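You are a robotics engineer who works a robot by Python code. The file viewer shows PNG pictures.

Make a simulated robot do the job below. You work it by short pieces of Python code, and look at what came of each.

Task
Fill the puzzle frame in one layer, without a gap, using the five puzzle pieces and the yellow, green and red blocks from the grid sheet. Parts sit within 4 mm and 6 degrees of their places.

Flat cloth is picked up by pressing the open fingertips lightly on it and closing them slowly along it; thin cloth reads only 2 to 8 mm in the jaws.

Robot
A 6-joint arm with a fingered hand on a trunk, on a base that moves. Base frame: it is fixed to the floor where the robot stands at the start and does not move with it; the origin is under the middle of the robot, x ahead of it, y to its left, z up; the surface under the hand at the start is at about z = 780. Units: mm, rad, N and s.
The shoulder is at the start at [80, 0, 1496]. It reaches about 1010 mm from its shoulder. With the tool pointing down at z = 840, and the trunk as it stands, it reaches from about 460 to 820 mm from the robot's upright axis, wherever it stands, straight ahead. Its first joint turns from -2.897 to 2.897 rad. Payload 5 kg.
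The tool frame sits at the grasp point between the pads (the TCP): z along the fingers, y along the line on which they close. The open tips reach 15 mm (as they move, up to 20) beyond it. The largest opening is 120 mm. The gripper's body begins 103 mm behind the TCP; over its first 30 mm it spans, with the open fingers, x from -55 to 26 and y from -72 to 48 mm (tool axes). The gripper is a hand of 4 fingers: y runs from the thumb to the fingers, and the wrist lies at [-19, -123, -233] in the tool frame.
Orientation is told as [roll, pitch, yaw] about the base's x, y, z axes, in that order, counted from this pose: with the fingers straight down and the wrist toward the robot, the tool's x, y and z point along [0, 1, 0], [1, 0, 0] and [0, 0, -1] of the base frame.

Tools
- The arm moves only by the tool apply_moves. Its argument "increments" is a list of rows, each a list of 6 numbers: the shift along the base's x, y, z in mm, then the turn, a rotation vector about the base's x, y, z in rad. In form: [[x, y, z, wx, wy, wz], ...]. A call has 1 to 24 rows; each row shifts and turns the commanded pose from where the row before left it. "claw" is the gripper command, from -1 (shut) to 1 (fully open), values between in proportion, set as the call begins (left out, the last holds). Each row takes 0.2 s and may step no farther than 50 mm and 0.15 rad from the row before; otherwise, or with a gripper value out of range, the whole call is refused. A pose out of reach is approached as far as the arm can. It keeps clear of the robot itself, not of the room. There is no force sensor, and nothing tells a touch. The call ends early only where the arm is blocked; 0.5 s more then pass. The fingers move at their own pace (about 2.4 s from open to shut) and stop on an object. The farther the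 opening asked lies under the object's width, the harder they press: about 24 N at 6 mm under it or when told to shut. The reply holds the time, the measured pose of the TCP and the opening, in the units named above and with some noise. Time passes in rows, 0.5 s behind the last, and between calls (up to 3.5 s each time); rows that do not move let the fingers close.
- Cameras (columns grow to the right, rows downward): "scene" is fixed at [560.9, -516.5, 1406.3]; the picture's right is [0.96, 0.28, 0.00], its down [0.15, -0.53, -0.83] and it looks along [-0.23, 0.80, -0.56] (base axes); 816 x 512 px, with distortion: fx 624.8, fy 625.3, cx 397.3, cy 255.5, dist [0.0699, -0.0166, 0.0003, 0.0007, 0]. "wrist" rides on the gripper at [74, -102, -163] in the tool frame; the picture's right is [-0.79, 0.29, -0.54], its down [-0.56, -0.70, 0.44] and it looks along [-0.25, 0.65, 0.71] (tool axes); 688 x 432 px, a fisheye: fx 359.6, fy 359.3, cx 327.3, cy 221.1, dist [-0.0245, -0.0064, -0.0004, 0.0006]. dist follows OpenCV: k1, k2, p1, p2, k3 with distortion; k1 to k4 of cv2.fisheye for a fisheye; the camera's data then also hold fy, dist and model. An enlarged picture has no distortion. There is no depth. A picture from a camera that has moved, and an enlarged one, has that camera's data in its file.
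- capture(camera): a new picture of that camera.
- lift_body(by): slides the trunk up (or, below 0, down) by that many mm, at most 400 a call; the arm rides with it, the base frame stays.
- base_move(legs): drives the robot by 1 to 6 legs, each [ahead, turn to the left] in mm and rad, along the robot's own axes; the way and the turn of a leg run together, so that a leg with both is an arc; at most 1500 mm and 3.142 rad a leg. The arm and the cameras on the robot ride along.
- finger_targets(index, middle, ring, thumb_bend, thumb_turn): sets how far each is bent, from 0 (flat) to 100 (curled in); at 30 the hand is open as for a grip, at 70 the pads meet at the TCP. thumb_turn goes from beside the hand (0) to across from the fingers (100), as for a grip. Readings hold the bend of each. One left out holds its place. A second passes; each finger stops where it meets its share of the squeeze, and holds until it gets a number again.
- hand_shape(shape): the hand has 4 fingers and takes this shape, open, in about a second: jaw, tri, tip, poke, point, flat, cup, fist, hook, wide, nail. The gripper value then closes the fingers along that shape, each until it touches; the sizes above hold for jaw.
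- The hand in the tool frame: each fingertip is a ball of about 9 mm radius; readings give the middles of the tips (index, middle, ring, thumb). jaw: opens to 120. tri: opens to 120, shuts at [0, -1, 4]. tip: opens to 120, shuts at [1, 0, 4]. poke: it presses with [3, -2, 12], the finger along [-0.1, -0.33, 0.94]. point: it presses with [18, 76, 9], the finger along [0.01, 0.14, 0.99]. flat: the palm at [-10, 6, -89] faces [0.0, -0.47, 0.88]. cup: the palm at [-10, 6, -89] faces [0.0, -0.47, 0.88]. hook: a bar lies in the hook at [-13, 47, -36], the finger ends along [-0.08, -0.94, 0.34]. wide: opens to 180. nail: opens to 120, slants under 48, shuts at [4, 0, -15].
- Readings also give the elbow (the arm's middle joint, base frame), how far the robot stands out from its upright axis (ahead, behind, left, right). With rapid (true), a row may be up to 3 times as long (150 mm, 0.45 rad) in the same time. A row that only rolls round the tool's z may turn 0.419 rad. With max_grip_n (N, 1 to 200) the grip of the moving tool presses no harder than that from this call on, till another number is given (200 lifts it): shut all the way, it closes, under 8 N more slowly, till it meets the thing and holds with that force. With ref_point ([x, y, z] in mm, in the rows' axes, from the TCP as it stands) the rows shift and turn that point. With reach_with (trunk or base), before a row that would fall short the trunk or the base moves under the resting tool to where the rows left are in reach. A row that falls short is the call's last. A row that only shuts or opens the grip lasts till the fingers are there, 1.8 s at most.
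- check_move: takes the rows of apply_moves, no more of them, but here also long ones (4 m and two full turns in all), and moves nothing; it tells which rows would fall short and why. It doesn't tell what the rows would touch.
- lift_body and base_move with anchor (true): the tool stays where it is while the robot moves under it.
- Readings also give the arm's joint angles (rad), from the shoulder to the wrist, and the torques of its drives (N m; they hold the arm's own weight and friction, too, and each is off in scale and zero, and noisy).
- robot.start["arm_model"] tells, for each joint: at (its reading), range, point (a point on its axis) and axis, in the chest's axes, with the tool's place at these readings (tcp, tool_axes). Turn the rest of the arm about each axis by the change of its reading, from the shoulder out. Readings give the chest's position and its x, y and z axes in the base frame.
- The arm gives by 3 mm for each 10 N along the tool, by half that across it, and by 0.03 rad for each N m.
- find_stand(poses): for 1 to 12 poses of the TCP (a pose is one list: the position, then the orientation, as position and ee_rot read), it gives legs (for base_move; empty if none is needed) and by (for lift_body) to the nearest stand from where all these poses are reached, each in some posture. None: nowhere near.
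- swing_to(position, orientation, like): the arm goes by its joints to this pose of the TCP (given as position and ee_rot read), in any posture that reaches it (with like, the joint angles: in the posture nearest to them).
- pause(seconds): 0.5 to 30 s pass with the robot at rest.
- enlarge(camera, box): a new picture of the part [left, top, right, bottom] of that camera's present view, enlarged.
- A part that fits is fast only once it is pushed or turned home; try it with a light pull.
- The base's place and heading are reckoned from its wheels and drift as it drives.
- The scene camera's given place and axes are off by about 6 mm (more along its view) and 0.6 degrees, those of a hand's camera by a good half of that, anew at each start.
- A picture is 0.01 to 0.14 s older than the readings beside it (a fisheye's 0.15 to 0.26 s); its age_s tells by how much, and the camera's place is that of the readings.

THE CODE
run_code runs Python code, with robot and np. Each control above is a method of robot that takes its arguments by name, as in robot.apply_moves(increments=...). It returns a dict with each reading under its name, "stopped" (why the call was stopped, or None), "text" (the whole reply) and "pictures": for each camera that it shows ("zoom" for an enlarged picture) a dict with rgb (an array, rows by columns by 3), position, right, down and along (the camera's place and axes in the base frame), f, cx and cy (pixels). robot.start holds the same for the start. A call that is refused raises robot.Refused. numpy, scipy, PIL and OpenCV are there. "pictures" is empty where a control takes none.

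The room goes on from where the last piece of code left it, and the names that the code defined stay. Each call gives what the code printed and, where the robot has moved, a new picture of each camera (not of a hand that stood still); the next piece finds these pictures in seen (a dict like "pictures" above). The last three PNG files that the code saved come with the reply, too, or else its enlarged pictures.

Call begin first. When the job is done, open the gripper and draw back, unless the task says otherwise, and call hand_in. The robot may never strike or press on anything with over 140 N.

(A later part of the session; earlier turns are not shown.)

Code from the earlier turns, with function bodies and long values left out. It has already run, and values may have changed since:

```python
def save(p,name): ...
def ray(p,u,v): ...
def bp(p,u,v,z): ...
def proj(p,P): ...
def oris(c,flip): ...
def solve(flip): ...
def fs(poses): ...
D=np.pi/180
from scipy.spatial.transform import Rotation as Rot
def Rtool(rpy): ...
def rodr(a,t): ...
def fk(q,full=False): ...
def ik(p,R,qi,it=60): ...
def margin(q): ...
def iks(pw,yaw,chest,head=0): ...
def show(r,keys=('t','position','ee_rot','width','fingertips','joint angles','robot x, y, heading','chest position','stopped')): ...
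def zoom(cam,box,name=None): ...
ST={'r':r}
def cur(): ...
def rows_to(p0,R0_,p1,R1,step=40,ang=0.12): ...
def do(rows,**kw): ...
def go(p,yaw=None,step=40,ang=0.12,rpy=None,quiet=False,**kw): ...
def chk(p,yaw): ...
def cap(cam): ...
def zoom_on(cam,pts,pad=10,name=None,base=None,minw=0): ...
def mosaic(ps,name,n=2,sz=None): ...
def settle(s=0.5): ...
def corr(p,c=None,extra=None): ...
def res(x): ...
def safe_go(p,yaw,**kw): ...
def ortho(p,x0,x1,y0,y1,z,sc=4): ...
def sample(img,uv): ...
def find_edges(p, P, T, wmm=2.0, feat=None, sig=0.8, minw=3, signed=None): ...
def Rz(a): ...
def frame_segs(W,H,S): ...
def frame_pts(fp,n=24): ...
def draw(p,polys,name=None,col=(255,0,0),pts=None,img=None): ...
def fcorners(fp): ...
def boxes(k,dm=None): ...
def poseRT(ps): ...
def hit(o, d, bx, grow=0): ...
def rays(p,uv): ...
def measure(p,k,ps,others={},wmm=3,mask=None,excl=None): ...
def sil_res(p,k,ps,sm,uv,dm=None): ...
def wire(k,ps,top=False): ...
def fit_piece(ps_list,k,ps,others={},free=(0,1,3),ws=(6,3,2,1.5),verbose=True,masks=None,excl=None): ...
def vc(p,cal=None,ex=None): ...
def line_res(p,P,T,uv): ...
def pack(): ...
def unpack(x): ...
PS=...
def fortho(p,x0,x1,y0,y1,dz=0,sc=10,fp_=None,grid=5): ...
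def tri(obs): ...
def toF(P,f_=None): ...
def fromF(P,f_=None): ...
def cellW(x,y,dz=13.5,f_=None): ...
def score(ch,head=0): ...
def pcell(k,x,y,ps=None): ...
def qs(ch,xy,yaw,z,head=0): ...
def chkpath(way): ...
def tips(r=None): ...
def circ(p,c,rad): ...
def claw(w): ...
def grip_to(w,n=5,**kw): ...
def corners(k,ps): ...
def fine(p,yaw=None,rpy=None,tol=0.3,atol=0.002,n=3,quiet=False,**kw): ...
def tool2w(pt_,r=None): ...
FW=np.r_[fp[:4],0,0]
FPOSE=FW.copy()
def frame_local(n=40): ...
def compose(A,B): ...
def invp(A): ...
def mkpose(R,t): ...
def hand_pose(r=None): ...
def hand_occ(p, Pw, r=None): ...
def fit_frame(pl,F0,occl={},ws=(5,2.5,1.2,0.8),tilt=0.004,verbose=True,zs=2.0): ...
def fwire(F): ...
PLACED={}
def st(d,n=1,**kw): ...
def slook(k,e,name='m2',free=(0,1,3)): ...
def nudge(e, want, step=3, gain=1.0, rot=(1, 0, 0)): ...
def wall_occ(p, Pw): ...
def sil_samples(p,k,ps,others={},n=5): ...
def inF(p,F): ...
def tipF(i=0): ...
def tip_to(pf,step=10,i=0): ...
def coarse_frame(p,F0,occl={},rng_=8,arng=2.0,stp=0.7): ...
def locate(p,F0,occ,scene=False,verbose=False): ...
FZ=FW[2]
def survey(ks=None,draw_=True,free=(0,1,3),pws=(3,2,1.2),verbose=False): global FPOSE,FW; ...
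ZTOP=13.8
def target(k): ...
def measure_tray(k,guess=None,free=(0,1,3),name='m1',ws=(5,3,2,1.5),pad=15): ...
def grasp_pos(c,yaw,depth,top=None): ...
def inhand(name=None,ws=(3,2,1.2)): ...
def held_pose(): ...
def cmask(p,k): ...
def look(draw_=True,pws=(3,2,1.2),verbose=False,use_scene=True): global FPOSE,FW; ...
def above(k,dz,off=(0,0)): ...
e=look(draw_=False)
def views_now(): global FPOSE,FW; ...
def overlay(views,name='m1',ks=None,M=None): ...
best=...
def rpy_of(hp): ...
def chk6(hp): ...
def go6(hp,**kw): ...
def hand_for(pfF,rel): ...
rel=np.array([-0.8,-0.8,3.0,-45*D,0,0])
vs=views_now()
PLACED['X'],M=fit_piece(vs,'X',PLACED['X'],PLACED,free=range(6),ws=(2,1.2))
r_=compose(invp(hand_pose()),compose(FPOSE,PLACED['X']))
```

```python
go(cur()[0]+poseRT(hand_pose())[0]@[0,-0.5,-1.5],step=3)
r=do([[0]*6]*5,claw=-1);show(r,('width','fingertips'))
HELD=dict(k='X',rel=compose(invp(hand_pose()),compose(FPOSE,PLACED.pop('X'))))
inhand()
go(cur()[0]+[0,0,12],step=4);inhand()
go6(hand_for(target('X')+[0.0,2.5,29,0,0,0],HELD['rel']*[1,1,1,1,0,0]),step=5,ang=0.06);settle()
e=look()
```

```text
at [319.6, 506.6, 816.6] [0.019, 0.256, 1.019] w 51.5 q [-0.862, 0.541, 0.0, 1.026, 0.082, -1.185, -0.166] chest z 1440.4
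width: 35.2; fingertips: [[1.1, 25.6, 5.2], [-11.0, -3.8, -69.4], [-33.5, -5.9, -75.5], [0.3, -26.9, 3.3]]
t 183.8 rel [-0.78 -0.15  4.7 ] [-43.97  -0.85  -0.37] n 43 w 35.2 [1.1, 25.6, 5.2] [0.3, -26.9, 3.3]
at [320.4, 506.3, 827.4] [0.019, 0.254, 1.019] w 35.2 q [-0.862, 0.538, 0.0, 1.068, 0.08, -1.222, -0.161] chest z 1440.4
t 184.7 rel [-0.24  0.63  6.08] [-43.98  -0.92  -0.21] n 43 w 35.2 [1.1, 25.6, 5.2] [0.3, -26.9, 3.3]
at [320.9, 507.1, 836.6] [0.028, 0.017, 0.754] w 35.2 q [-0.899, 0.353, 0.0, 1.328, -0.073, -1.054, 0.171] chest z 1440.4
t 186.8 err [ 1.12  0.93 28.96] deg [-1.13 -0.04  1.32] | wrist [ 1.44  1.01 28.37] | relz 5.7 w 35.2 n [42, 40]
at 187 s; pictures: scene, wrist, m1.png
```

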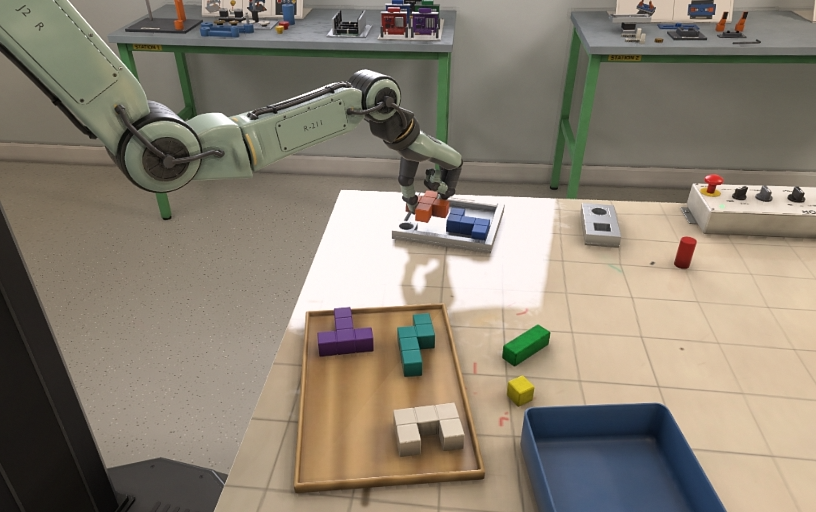

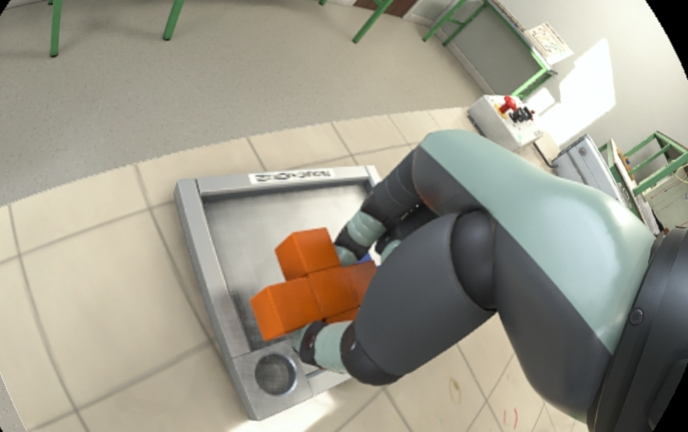

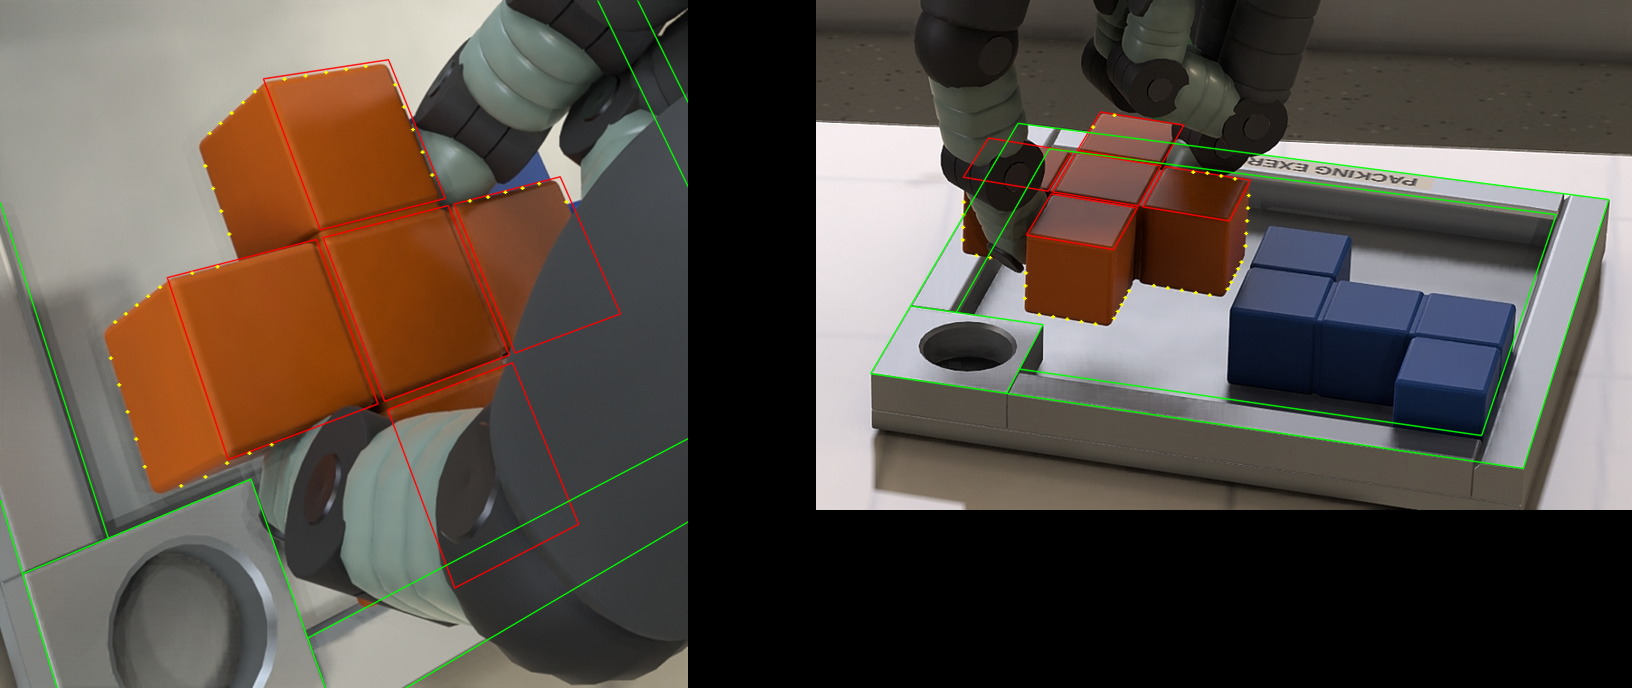

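```python
nudge(e,(0.0,1.8,28,0),rot=(1,1,1));e=look(draw_=False)
nudge(e,(0.3,1.8,21,0));e=look(draw_=False)
nudge(e,(0.7,1.5,15,0));e=look(draw_=False)
if abs(e[0]-0.7)<0.9 and e[1]>0.3 and abs(e[3])<1*D:
    nudge(e,(0.7,1.2,8.5,0));e=look(draw_=False)
    nudge(e,(0.6,-0.2,6.8,0));e=look()
print(tipF(3),tipF(0))
```

```text
t 187.6 err [-0.13  1.65 27.94] deg [-0.41 -0.2  -0.21] | wrist [ 0.24  1.73 27.39] | relz 7.0 w 35.2 n [42, 40]
  locate wrist [ 0  0 22 40  1  6] [264.63 451.98 800.72] [-0.47 -0.14 -0.1 ]
t 188.5 err [ 0.05  3.14 21.15] deg [ 0.15 -0.16 -0.13] | wrist [ 1.03  3.54 19.98] | relz 8.5 w 35.5 n [41, 36]
  locate wrist [ 7  3 21 40  1  5] [266.05 452.08 800.04] [-0.75 -0.11 -0.09]
t 189.4 err [ 1.31  0.27 15.26] deg [0.41 0.09 0.2 ] | wrist [ 1.22  0.31 15.58] | relz 7.1 w 35.2 n [43, 35]
[34.85 34.8  17.82] [71.46 72.28 16.74]
at 189 s; pictures: scene, wrist, 439_zoom.png, 440_zoom.png, 441_zoom.png
```

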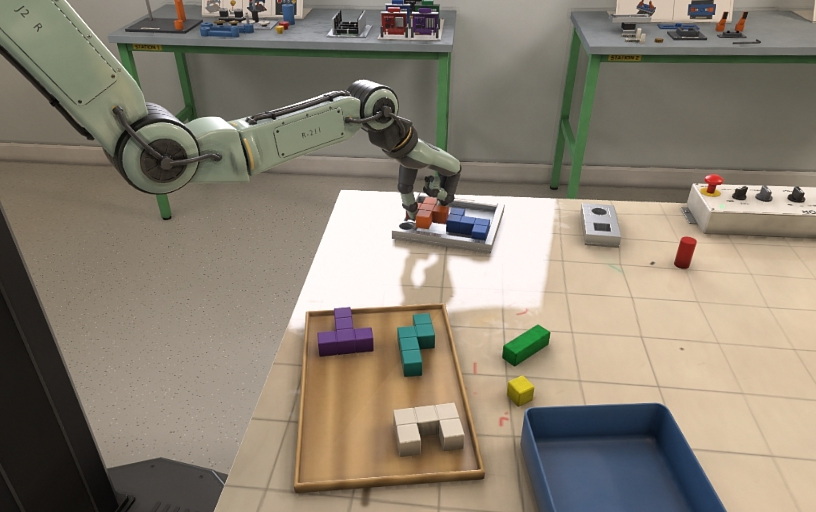

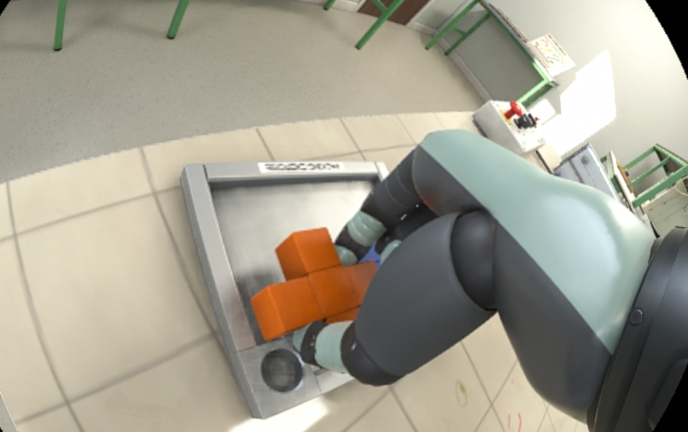

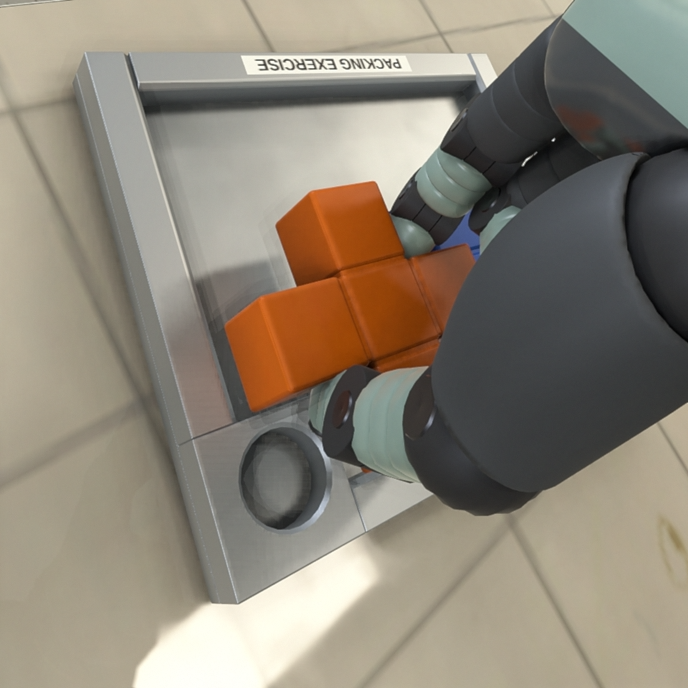

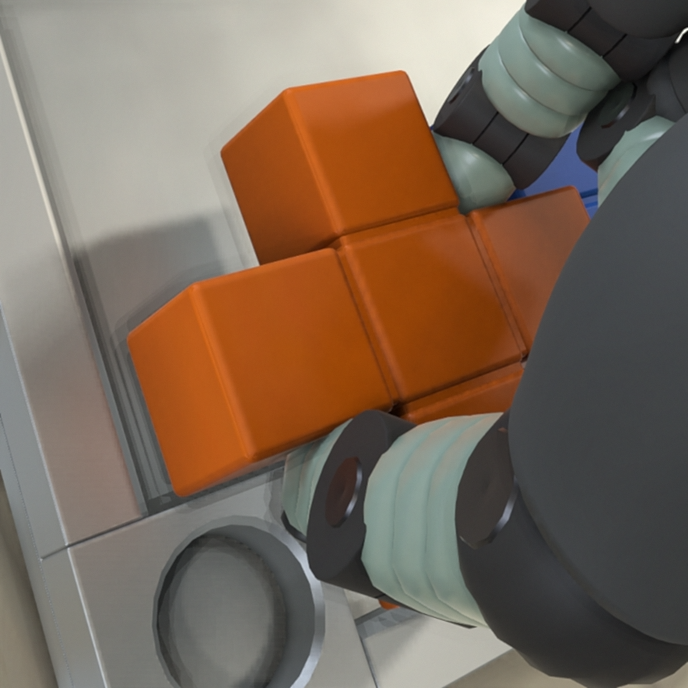

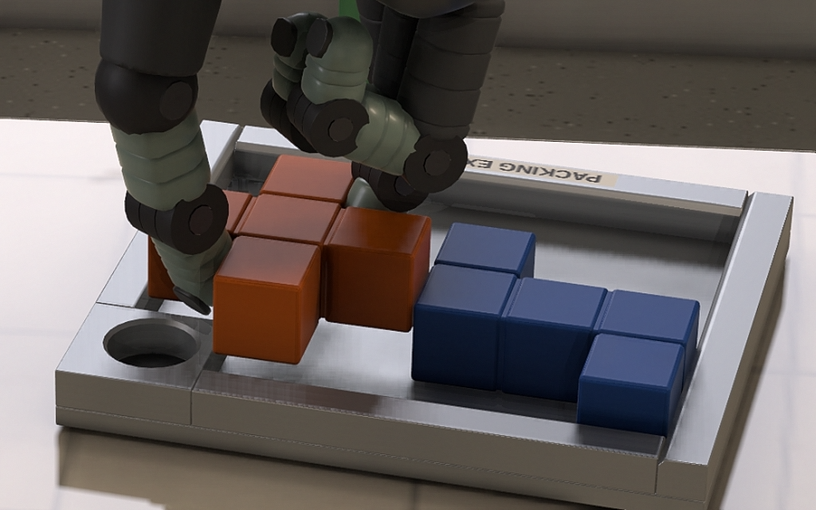

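```python
nudge(e,(0.8,1.2,13.5,0));e=look(draw_=False)
assert abs(e[0]-0.7)<1.0 and e[1]>0.0 and abs(e[3])<1*D
nudge(e,(0.7,1.0,8.5,0));e=look(draw_=False)
nudge(e,(0.6,-0.2,7.0,0));e=look()
print(tipF(3),tipF(0))
```

```text
locate wrist [ 7  3 19 40  2  5] [263.03 453.62 799.21] [-0.98 -0.15  0.05]
t 189.9 err [ 0.78 -0.44 14.53] deg [-0.11  0.3   0.63] | wrist [ 1.33  0.04 14.1 ] | relz 6.8 w 35.2 n [43, 35]
Traceback (most recent call last):
  File "code47", line 3, in <module>
    assert abs(e[0]-0.7)<1.0 and e[1]>0.0 and abs(e[3])<1*D
           ^^^^^^^^^^^^^^^^^^^^^^^^^^^^^^^^^^^^^^^^^^^^^^^^
AssertionError
at 190 s; pictures: scene, wrist, 445_zoom.png, 446_zoom.png, 447_zoom.png
```

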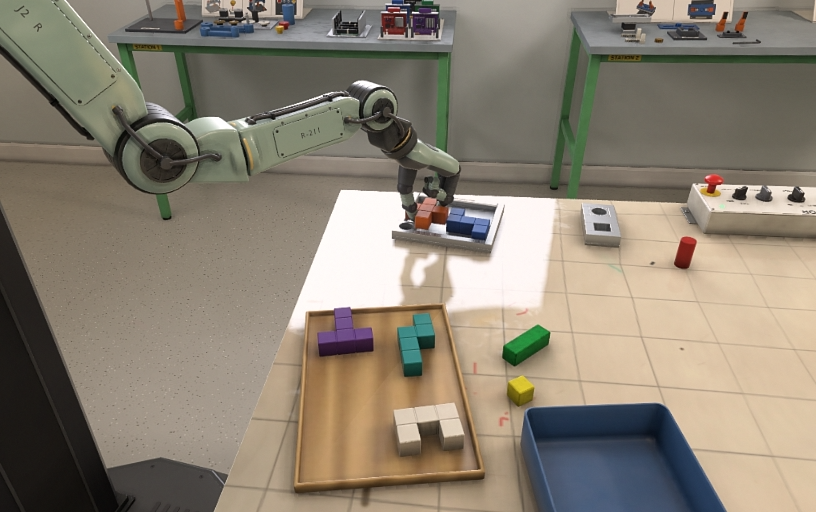

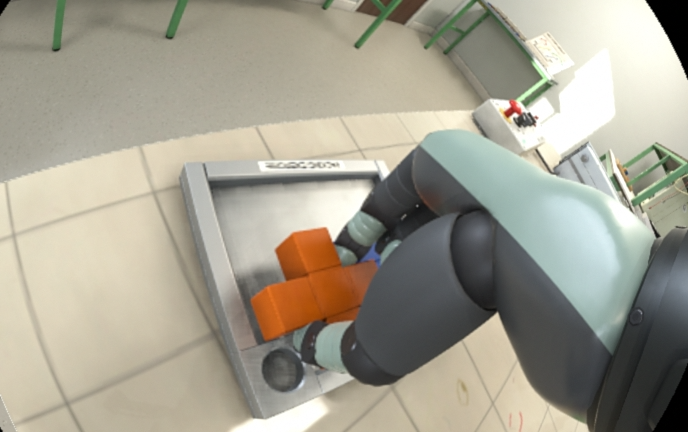

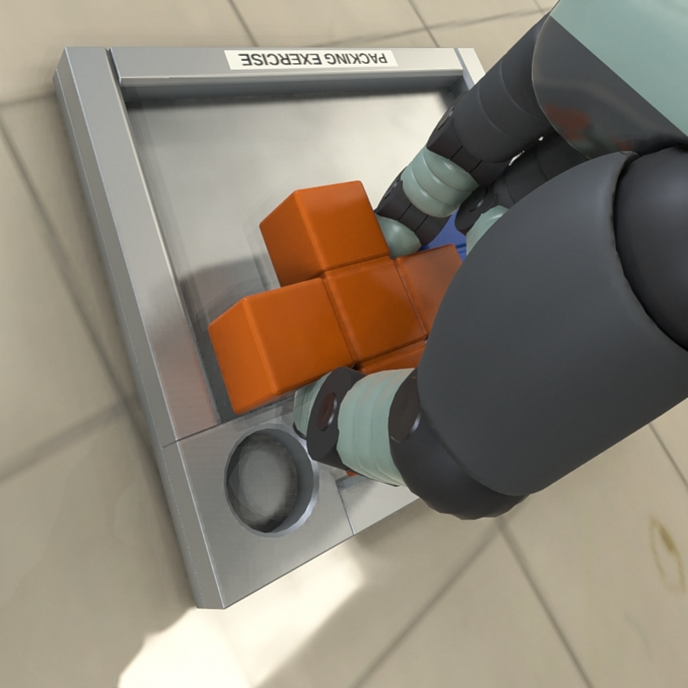

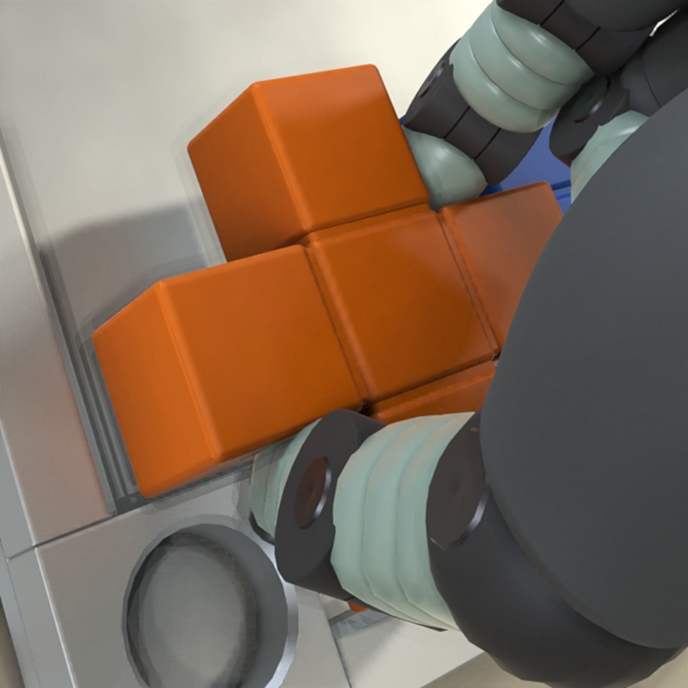

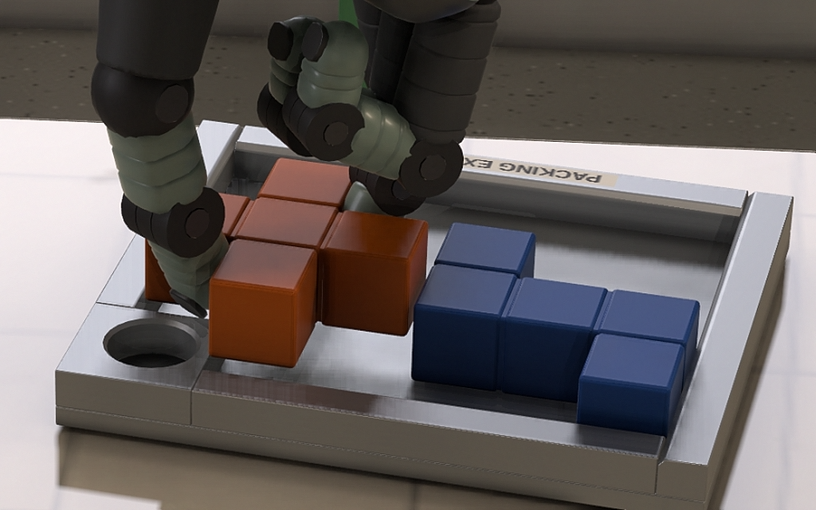

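```python
def servo(e,want,ok,n=5,**kw):
    for i in range(n):
        if ok(e): return e
        nudge(e,want,gain=1.0 if i==0 else 0.8,**kw);e=look(draw_=False)
    assert ok(e),'not settled'
    return e
e=servo(e,(0.7,2.0,14.5,0),lambda e:abs(e[0]-0.7)<0.8 and 0.8<e[1]<3.5 and abs(e[3])<0.8*D)
nudge(e,(0.7,1.5,8.5,0));e=look(draw_=False)
e=servo(e,(0.6,-0.2,7.2,0),lambda e:abs(e[0]-0.6)<0.7 and e[1]<0.4 and abs(e[3])<0.8*D and e[2]<8.5)
e=look()
print(tipF(3),tipF(0))
```

```text
locate wrist [ 7  0 21 40  2  6] [265.68 455.3  799.98] [-0.69 -0.    0.11]
t 190.4 err [ 0.63  1.37 12.94] deg [-0.   -1.27 -1.43] | wrist [ 0.68  1.09 12.6 ] | relz 6.0 w 35.2 n [41, 33]
t 191.1 err [1.5  2.55 9.24] deg [0.43 0.24 0.95] | wrist [1.21 2.72 9.52] | relz 7.0 w 34.6 n [45, 28]
t 191.9 err [0.81 0.82 7.73] deg [ 0.23 -0.52 -0.03] | wrist [1.   1.01 7.54] | relz 8.1 w 34.6 n [38, 26]
t 192.1 err [ 0.3  -0.05  7.17] deg [ 0.12 -0.42 -0.54] | wrist [0.78 0.18 6.65] | relz 8.0 w 34.9 n [38, 27]
t 192.1 err [ 0.29 -0.1   7.17] deg [ 0.12 -0.43 -0.6 ] | wrist [0.78 0.14 6.64] | relz 8.1 w 34.9 n [38, 26]
[34.6  35.42 10.07] [73.59 72.21  8.63]
at 192 s; pictures: scene, wrist, m1.png
```

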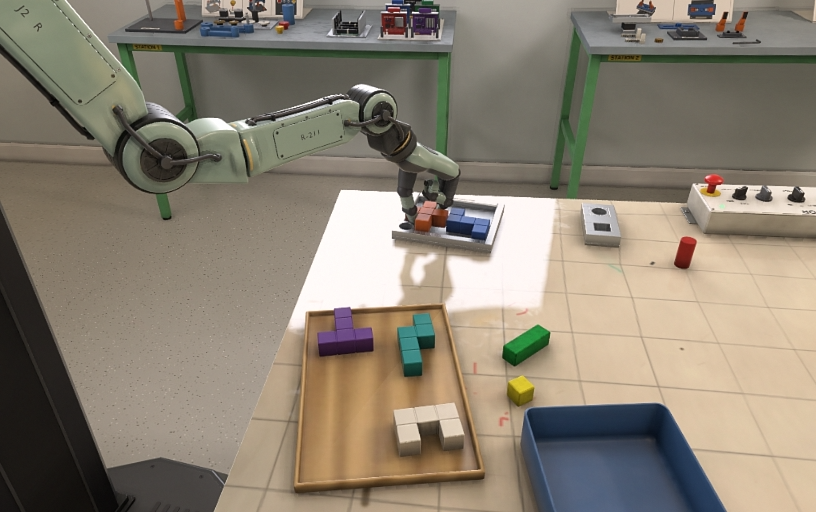

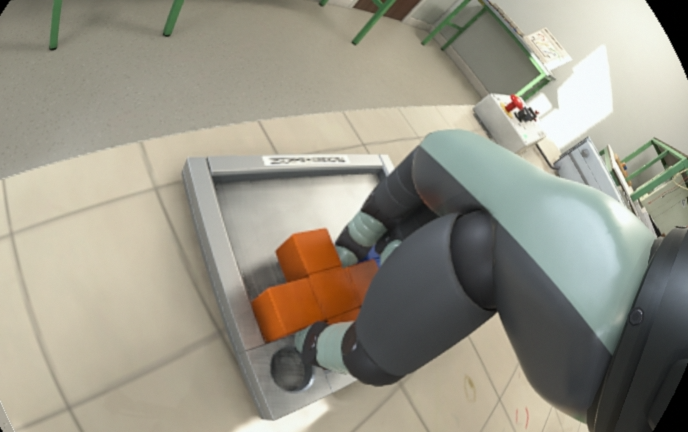

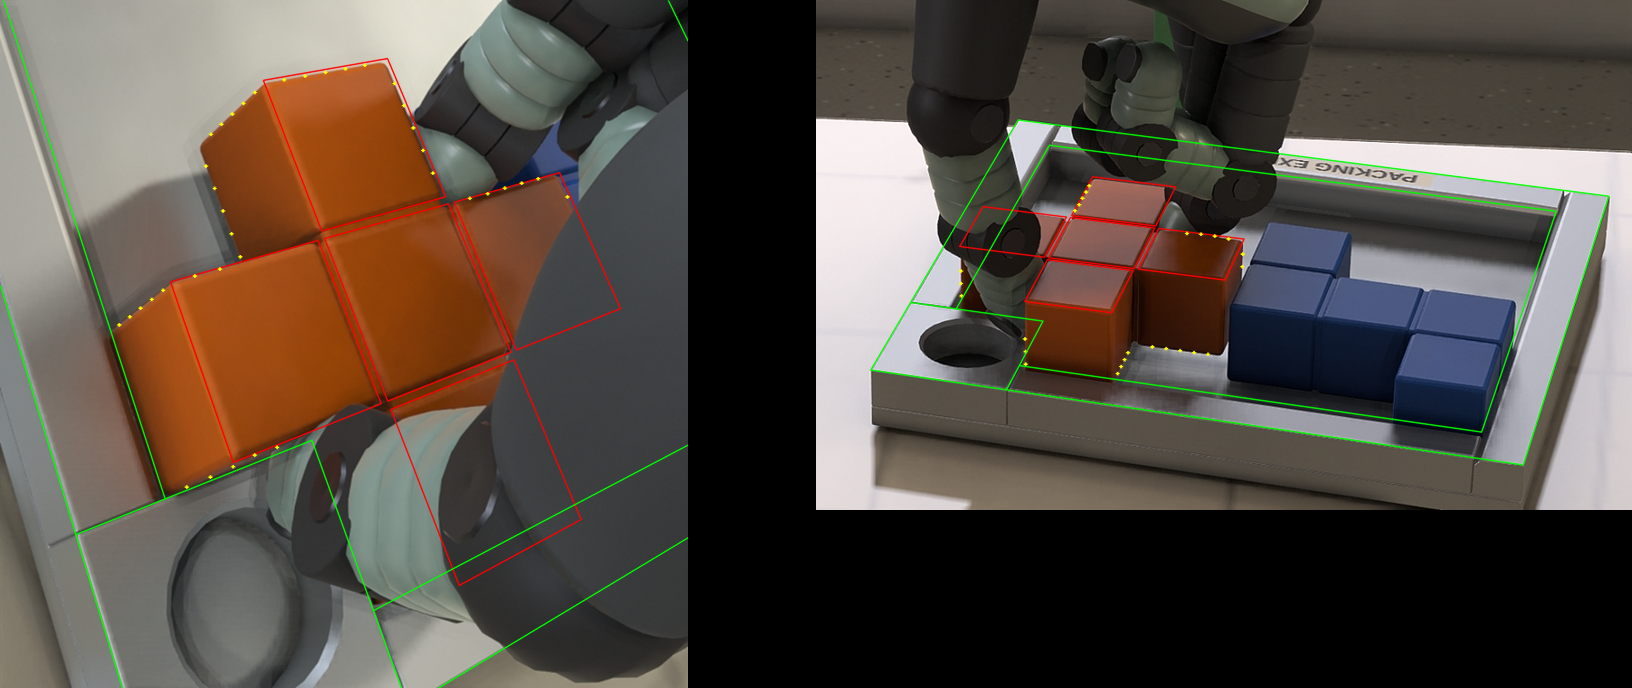

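```python
grip_to(54,n=6)
PLACED['X']=target('X')+[e[0],e[1],2,e[3],0,0];HELD=None
survey(ks=['X'],free=range(6),pws=(6,4,2,1.2));print(tipF(3),tipF(0))
```

```text
w 55.2 tips [-0.2, 35.6, 5.8] [0.3, -36.5, 2.7]
  locate wrist [ 7  4 19 40  2  2] [265.53 452.16 800.37] [-0.55  0.17  0.16]
  X err [ 0.16 -0.43 -0.06] deg [-0.23  0.19 -0.15] n [37, 17]
[27.79 28.76  9.93] [79.76 78.73  6.62]
at 195 s; pictures: scene, wrist, m1.png
```

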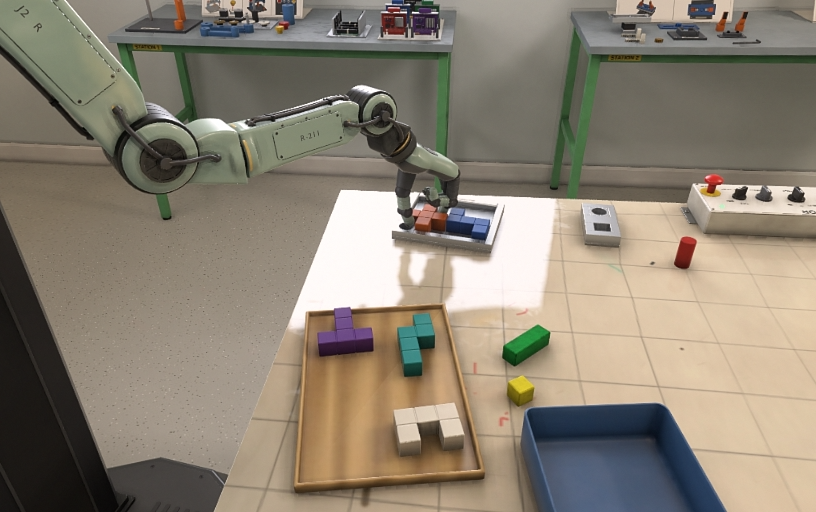

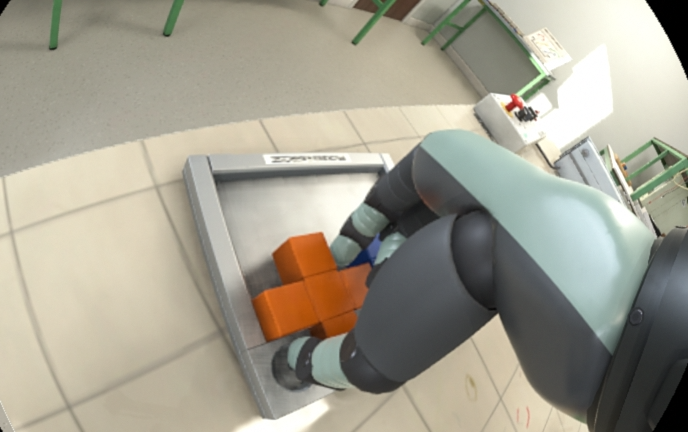

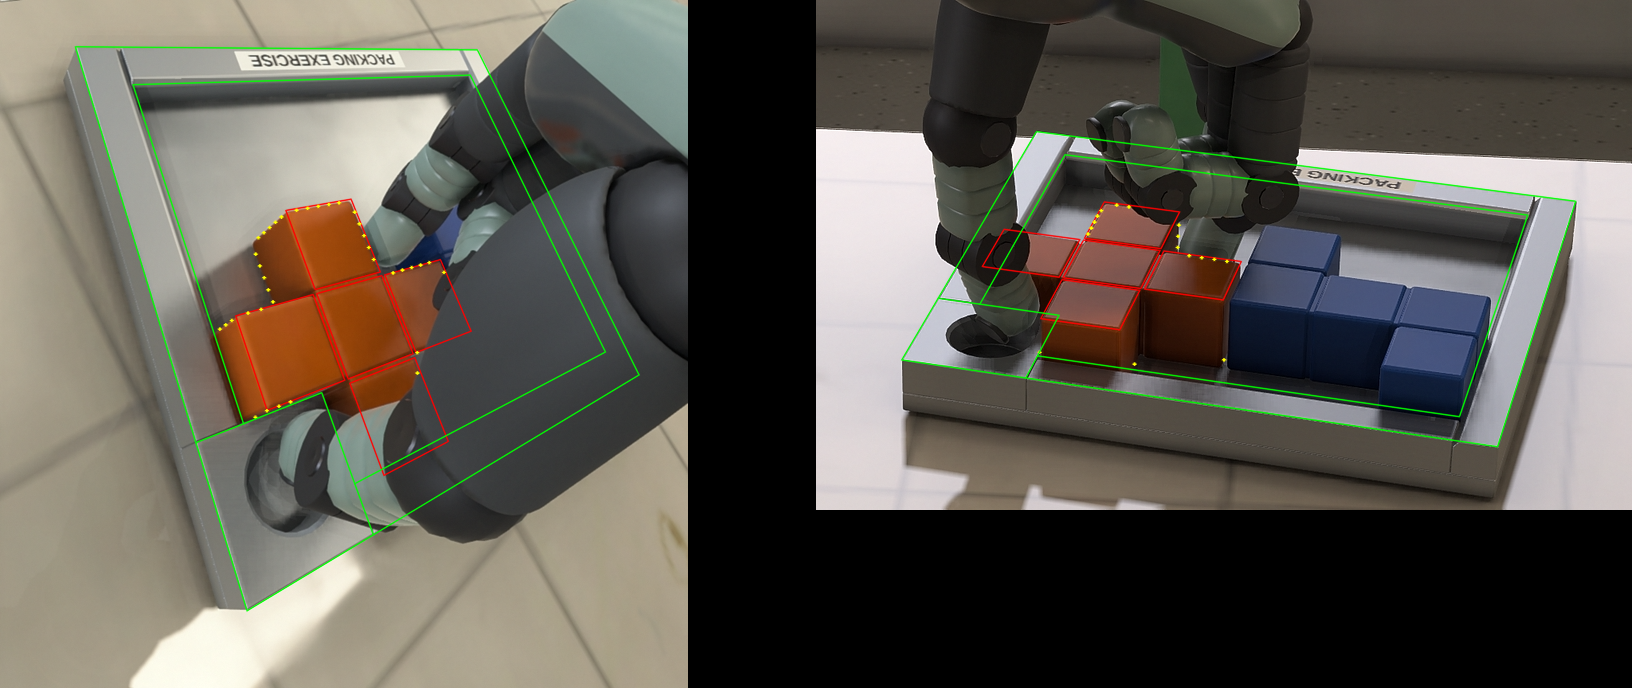

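```python
PLACED['X'][[2,4,5]]=[ZTOP,0,0]
go(cur()[0]+[0,0,24],step=6);safe_go((330,430,900),20)
ST['r']=robot.lift_body(by=50)
ST['r']=robot.base_move(legs=[[130,0]]);settle(1);show(ST['r'])
safe_go((420,470,880),20);settle()
survey(verbose=True)
```

```text
at [319.9, 505.8, 839.1] [0.007, 0.001, 0.763] w 55.2 q [-0.909, 0.34, 0.0, 1.347, -0.094, -1.049, 0.168] chest z 1440.4
at [329.7, 431.1, 898.8] [0.007, 0.002, 0.347] w 55.2 q [-0.901, 0.248, 0.0, 1.66, -0.325, -1.349, 0.534] chest z 1440.4
t: 200.6; position: [459.6, 429.8, 948.5]; ee_rot: [0.004, 0.004, 0.348]; width: 54.9; fingertips: [[-0.2, 35.6, 5.8], [-10.9, -4.6, -55.7], [-33.3, -8.1, -65.6], [0.3, -36.5, 2.7]]; joint angles: [-0.902, 0.25, 0.0, 1.662, -0.326, -1.356, 0.532]; robot x, y, heading: [-21.7, 2.7, -0.0]; chest position: [-20.1, 1.1, 1489.0]; stopped: None
at [421.3, 470.5, 878.1] [0.002, 0.004, 0.348] w 54.9 q [-1.019, 0.253, 0.0, 1.452, -0.41, -1.206, 0.721] chest z 1489.0
  locate wrist [31 39 18 40  8  0] [265.92 453.1  800.11] [-0.68 -0.08  0.03]
  locate scene [33 40 29 39  1  6] [266.44 452.34 800.26] [-0.54 -0.03  0.01]
  Z err [ 0.8  -0.14 -0.13] deg [-0.05  0.    0.  ] n [69, 36]
  X err [ 0.16 -0.49  0.  ] deg [-0.12  0.    0.  ] n [60, 32]
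at 202 s; pictures: scene, wrist, m1.png
```

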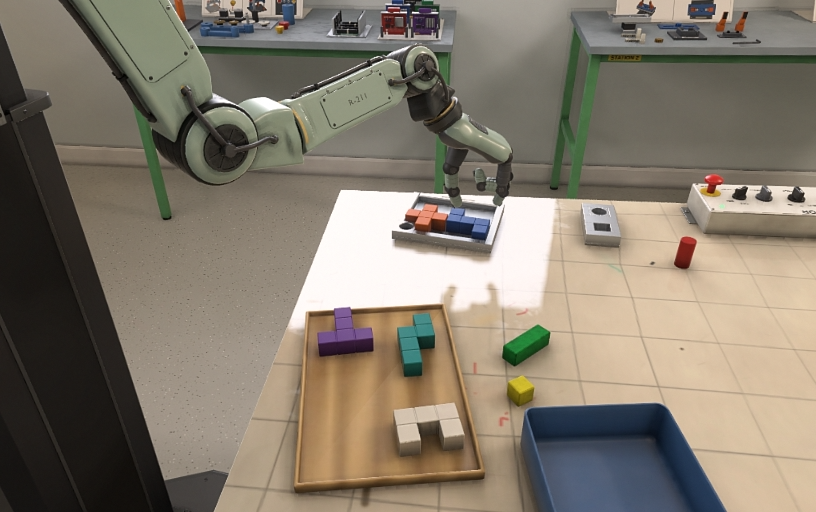

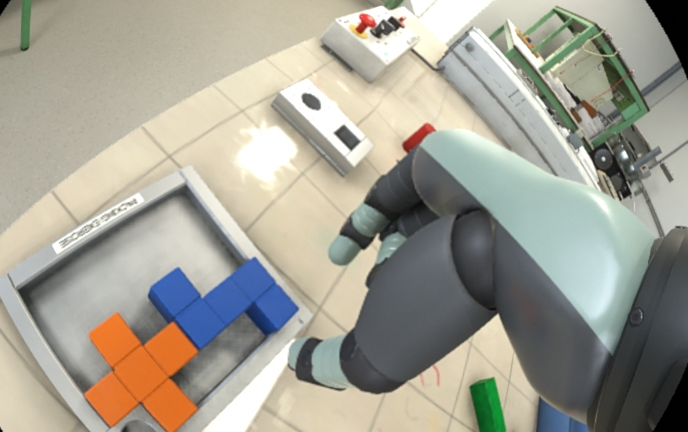

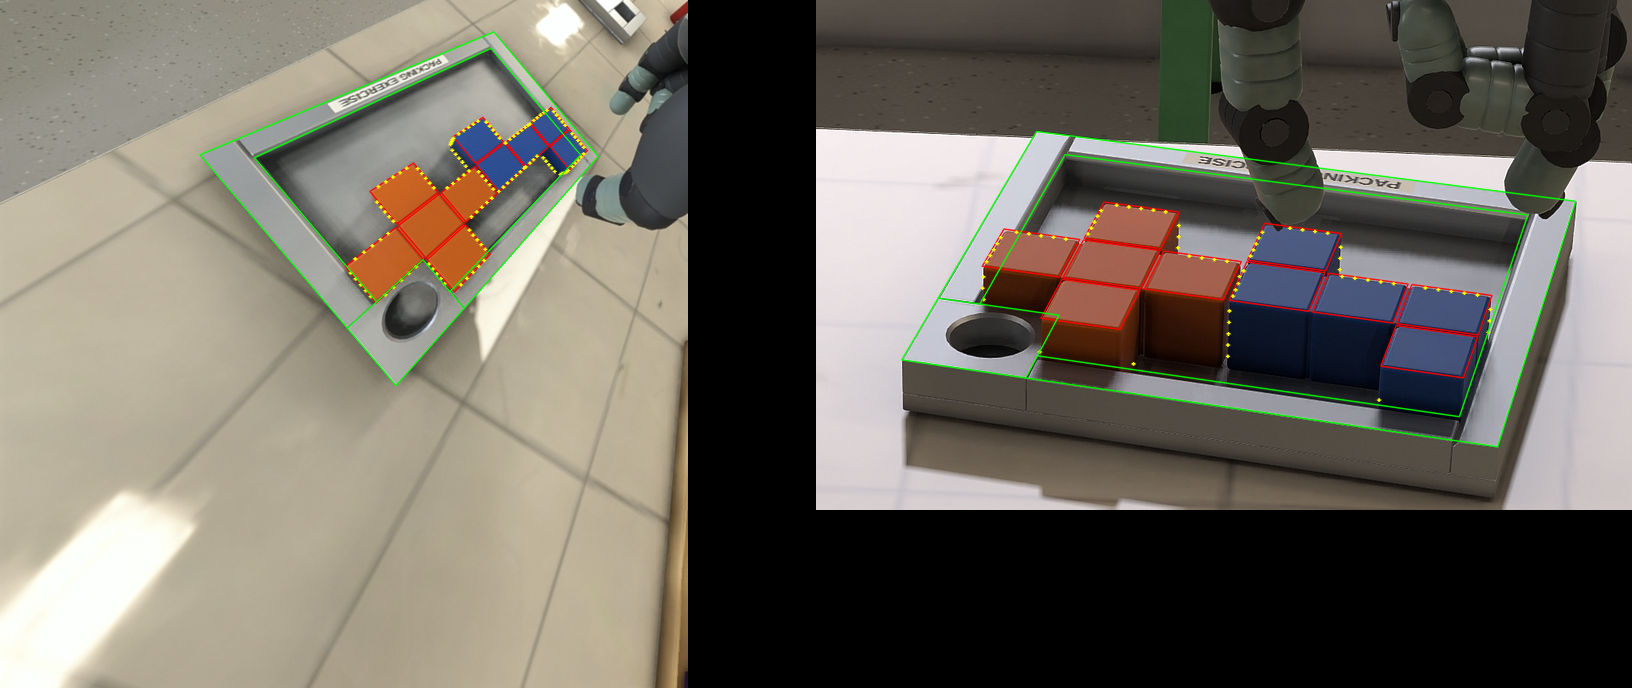

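```python
grip_to(92,n=5)
safe_go((430,260,865),60);
safe_go((*PS['T'][:2],845),114);settle()
ps=measure_tray('T',free=(0,1,2,3));print(PS['T'])
```

```text
w 91.4 tips [-0.6, 54.8, 5.4] [0.5, -55.6, 3.4]
at [430.4, 261.5, 866.3] [-0.009, -0.013, 1.046] w 91.4 q [-0.419, -0.068, 0.0, 1.805, 0.391, -1.203, -0.675] chest z 1489.0
at [277.5, 159.3, 843.5] [0.001, 0.008, 1.992] w 91.4 q [-0.195, -0.222, 0.0, 1.89, 0.637, -1.785, -1.695] chest z 1489.0
T [279.69 159.01 811.25] ang [113.94] n [55] med 0.06 inl 1.0
[278.79 160.5  809.37   1.99]
at 208 s; pictures: scene, wrist, m1.png
```

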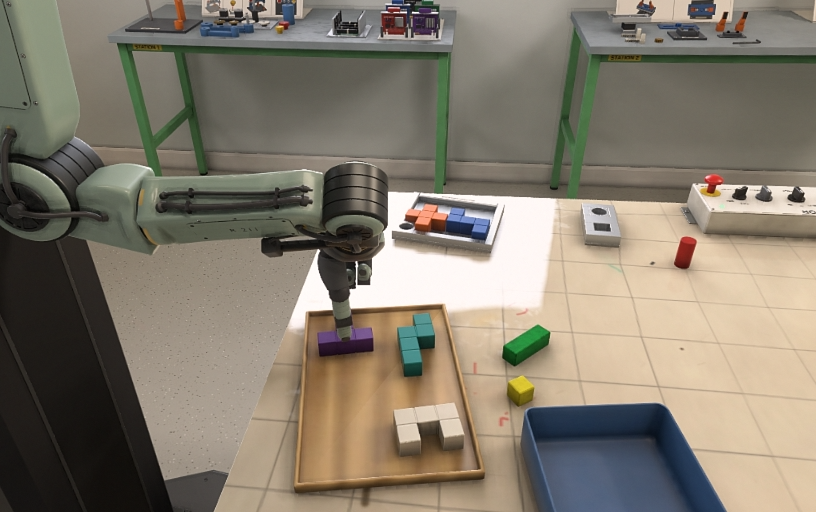

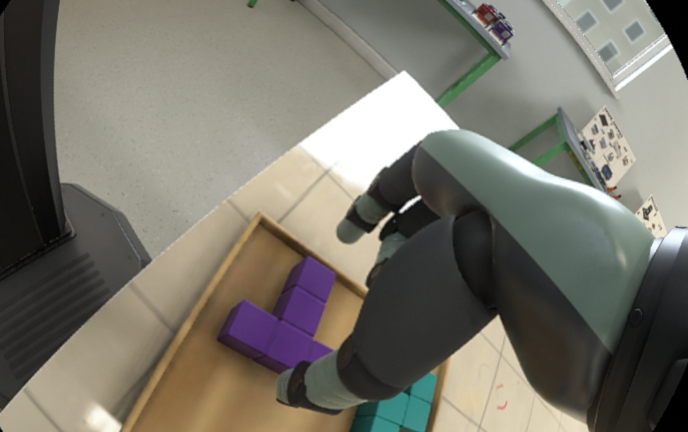

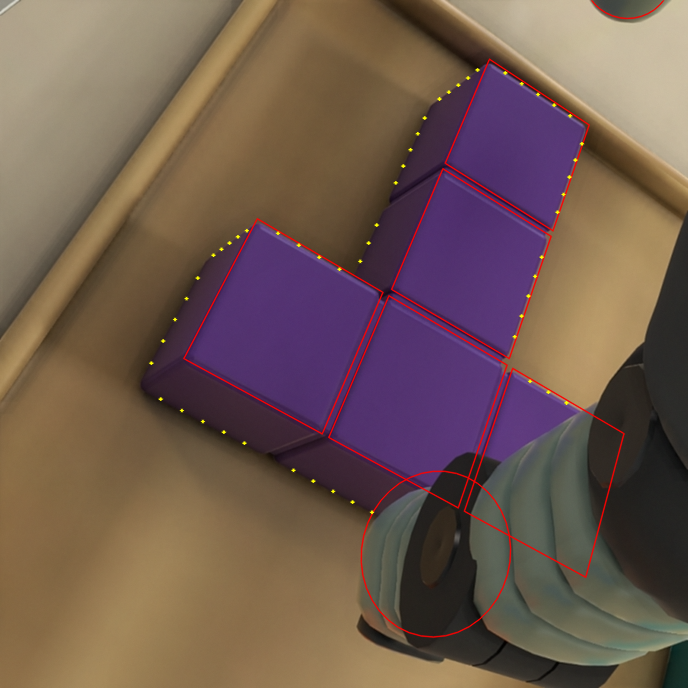

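```python
def rel_now(ps): return compose(invp(hand_pose()),np.r_[ps[:4],0,0])
def pick(k,ps,rel,tol=1.3,lift=12,free=(0,1,2,3)):
    global HELD
    rel=np.r_[rel,0,0]
    hp=compose(np.r_[ps[:4],0,0],invp(rel))
    go6(hp+[0,0,21,0,0,0],step=8,quiet=True);settle()
    ps=measure_tray(k,guess=ps,free=free,ws=(3,2,1.2));hp=compose(np.r_[ps[:4],0,0],invp(rel))
    go6(hp,step=6,quiet=True);settle()
    for i in range(3):
        ps=measure_tray(k,guess=ps,free=free,ws=(3,2,1.2));r_=rel_now(ps);print('  rel',r_[:3],np.degrees(r_[3]))
        if np.abs(r_[:3]-rel[:3]).max()<tol or i==2: break
        go6(compose(np.r_[ps[:4],0,0],invp(rel)),step=3,quiet=True)
    r=do([[0]*6]*6,claw=-1);show(r,('width','fingertips'))
    HELD=dict(k=k,rel=rel_now(ps));inhand()
    go(cur()[0]+[0,0,lift],step=4,quiet=True);inhand();settle(2);inhand('m1')
    b=zoom_on('scene',corners(k,held_pose()),pad=25,name='m2')
pick('T',ps,[-0.6,-1.0,4.0,0])
```

```text
T [280.68 160.22 811.4 ] ang [113.9] n [54] med 0.04 inl 1.0
T [280.7  159.22 810.46] ang [113.91] n [47] med 0.05 inl 1.0
  rel [-1.92  0.08  1.56] -0.055505997819865226
T [280.97 158.89 811.11] ang [113.89] n [46] med 0.05 inl 1.0
  rel [-1.15  0.14  4.82] -0.06745738625617387
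width: 71.1; fingertips: [[-0.6, 51.0, 5.6], [-11.2, -2.8, -69.2], [-33.1, -5.9, -77.1], [-0.1, -41.2, 4.6]]
t 214.3 rel [2.87 0.95 4.92] [0.23 0.12 0.65] n 48 w 71.1 [-0.6, 51.0, 5.6] [-0.1, -41.2, 4.6]
t 215.3 rel [5.53 1.71 4.39] [0.18 0.53 0.74] n 48 w 71.1 [0.8, 50.4, 4.8] [-0.1, -41.2, 4.6]
t 217.3 rel [5.49 1.66 4.43] [0.27 0.51 0.85] n 48 w 71.1 [0.8, 50.4, 4.8] [-0.1, -41.2, 4.6]
at 217 s; pictures: scene, wrist, m1.png, m2.png
```

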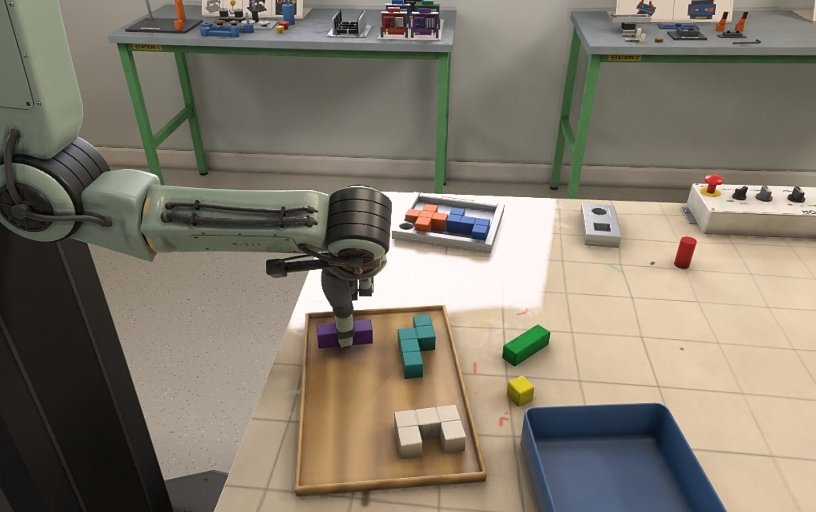

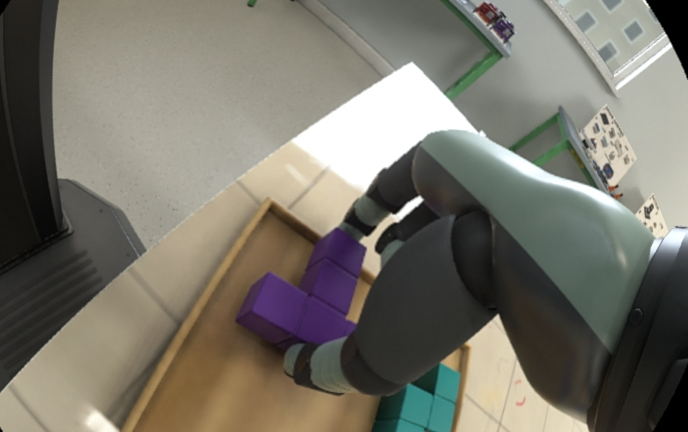

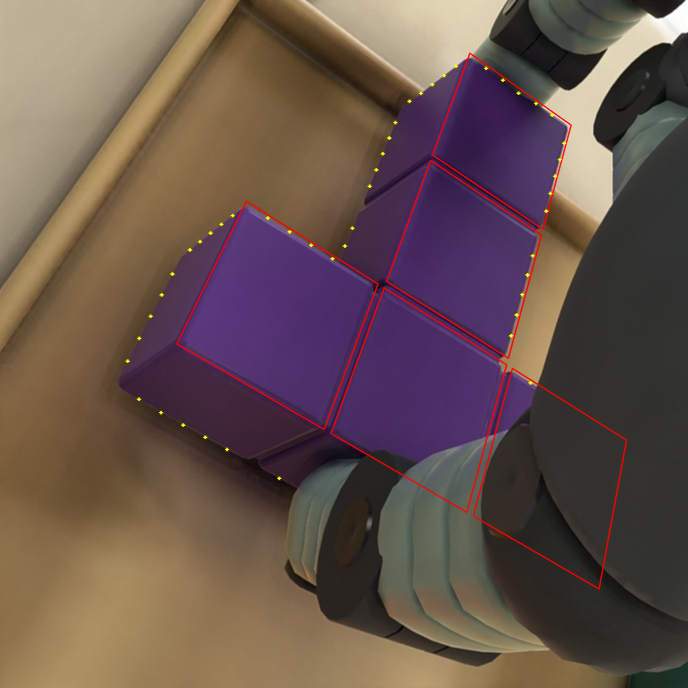

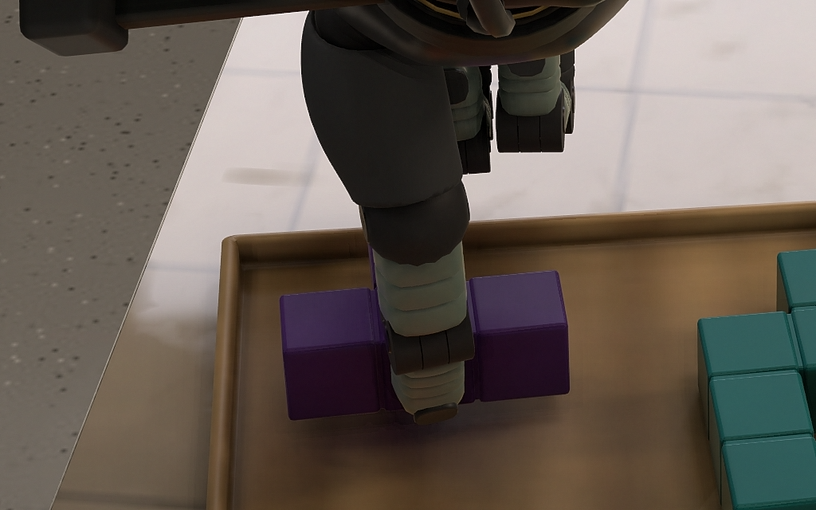

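```python
safe_go(cur()[0]*[1,1,0]+[0,0,850],114,step=12)
safe_go((400,300,862),60,step=25,ang=0.09)
p_,y_=above('T',38,(-0.3,0.3))
safe_go(p_+[0,0,10],y_,step=25,ang=0.09);safe_go(p_,y_);settle()
e=look(verbose=True)
```

```text
at [279.7, 159.4, 849.1] [0.002, 0.002, 1.989] w 71.1 q [-0.188, -0.216, 0.0, 1.897, 0.646, -1.798, -1.689] chest z 1488.9
at [401.0, 299.9, 861.6] [-0.001, -0.001, 1.047] w 70.7 q [-0.559, -0.08, 0.0, 1.81, 0.314, -1.161, -0.534] chest z 1488.9
at [314.2, 559.7, 859.1] [0.0, 0.001, -0.017] w 70.7 q [-1.335, 0.471, 0.0, 1.058, -0.639, -1.405, 1.417] chest z 1487.7
at [315.9, 557.7, 846.2] [-0.003, 0.0, -0.012] w 70.0 q [-1.333, 0.473, 0.0, 1.021, -0.641, -1.375, 1.435] chest z 1489.4
  locate wrist [ 5 17 40 34  1  0] [266.77 453.55 799.07] [-0.55  0.24 -0.13]
T [ 52.49 104.61  51.89] ang [-0.38 -0.11  1.  ] n [48] med 0.01 inl 1.0
  locate scene [24 40 17 28  0  6] [266.47 452.16 800.26] [-0.5  -0.04  0.  ]
T [ 52.77 104.39  51.29] ang [-0.38  0.02  0.59] n [48, 42] med 0.04 inl 0.99
t 225.0 err [-1.24 -2.95 37.49] deg [-0.38  0.02  0.59] | wrist [-1.52 -2.73 38.09] | relz 4.6 w 70.0 n [48, 42]
at 225 s; pictures: scene, wrist, m1.png
```

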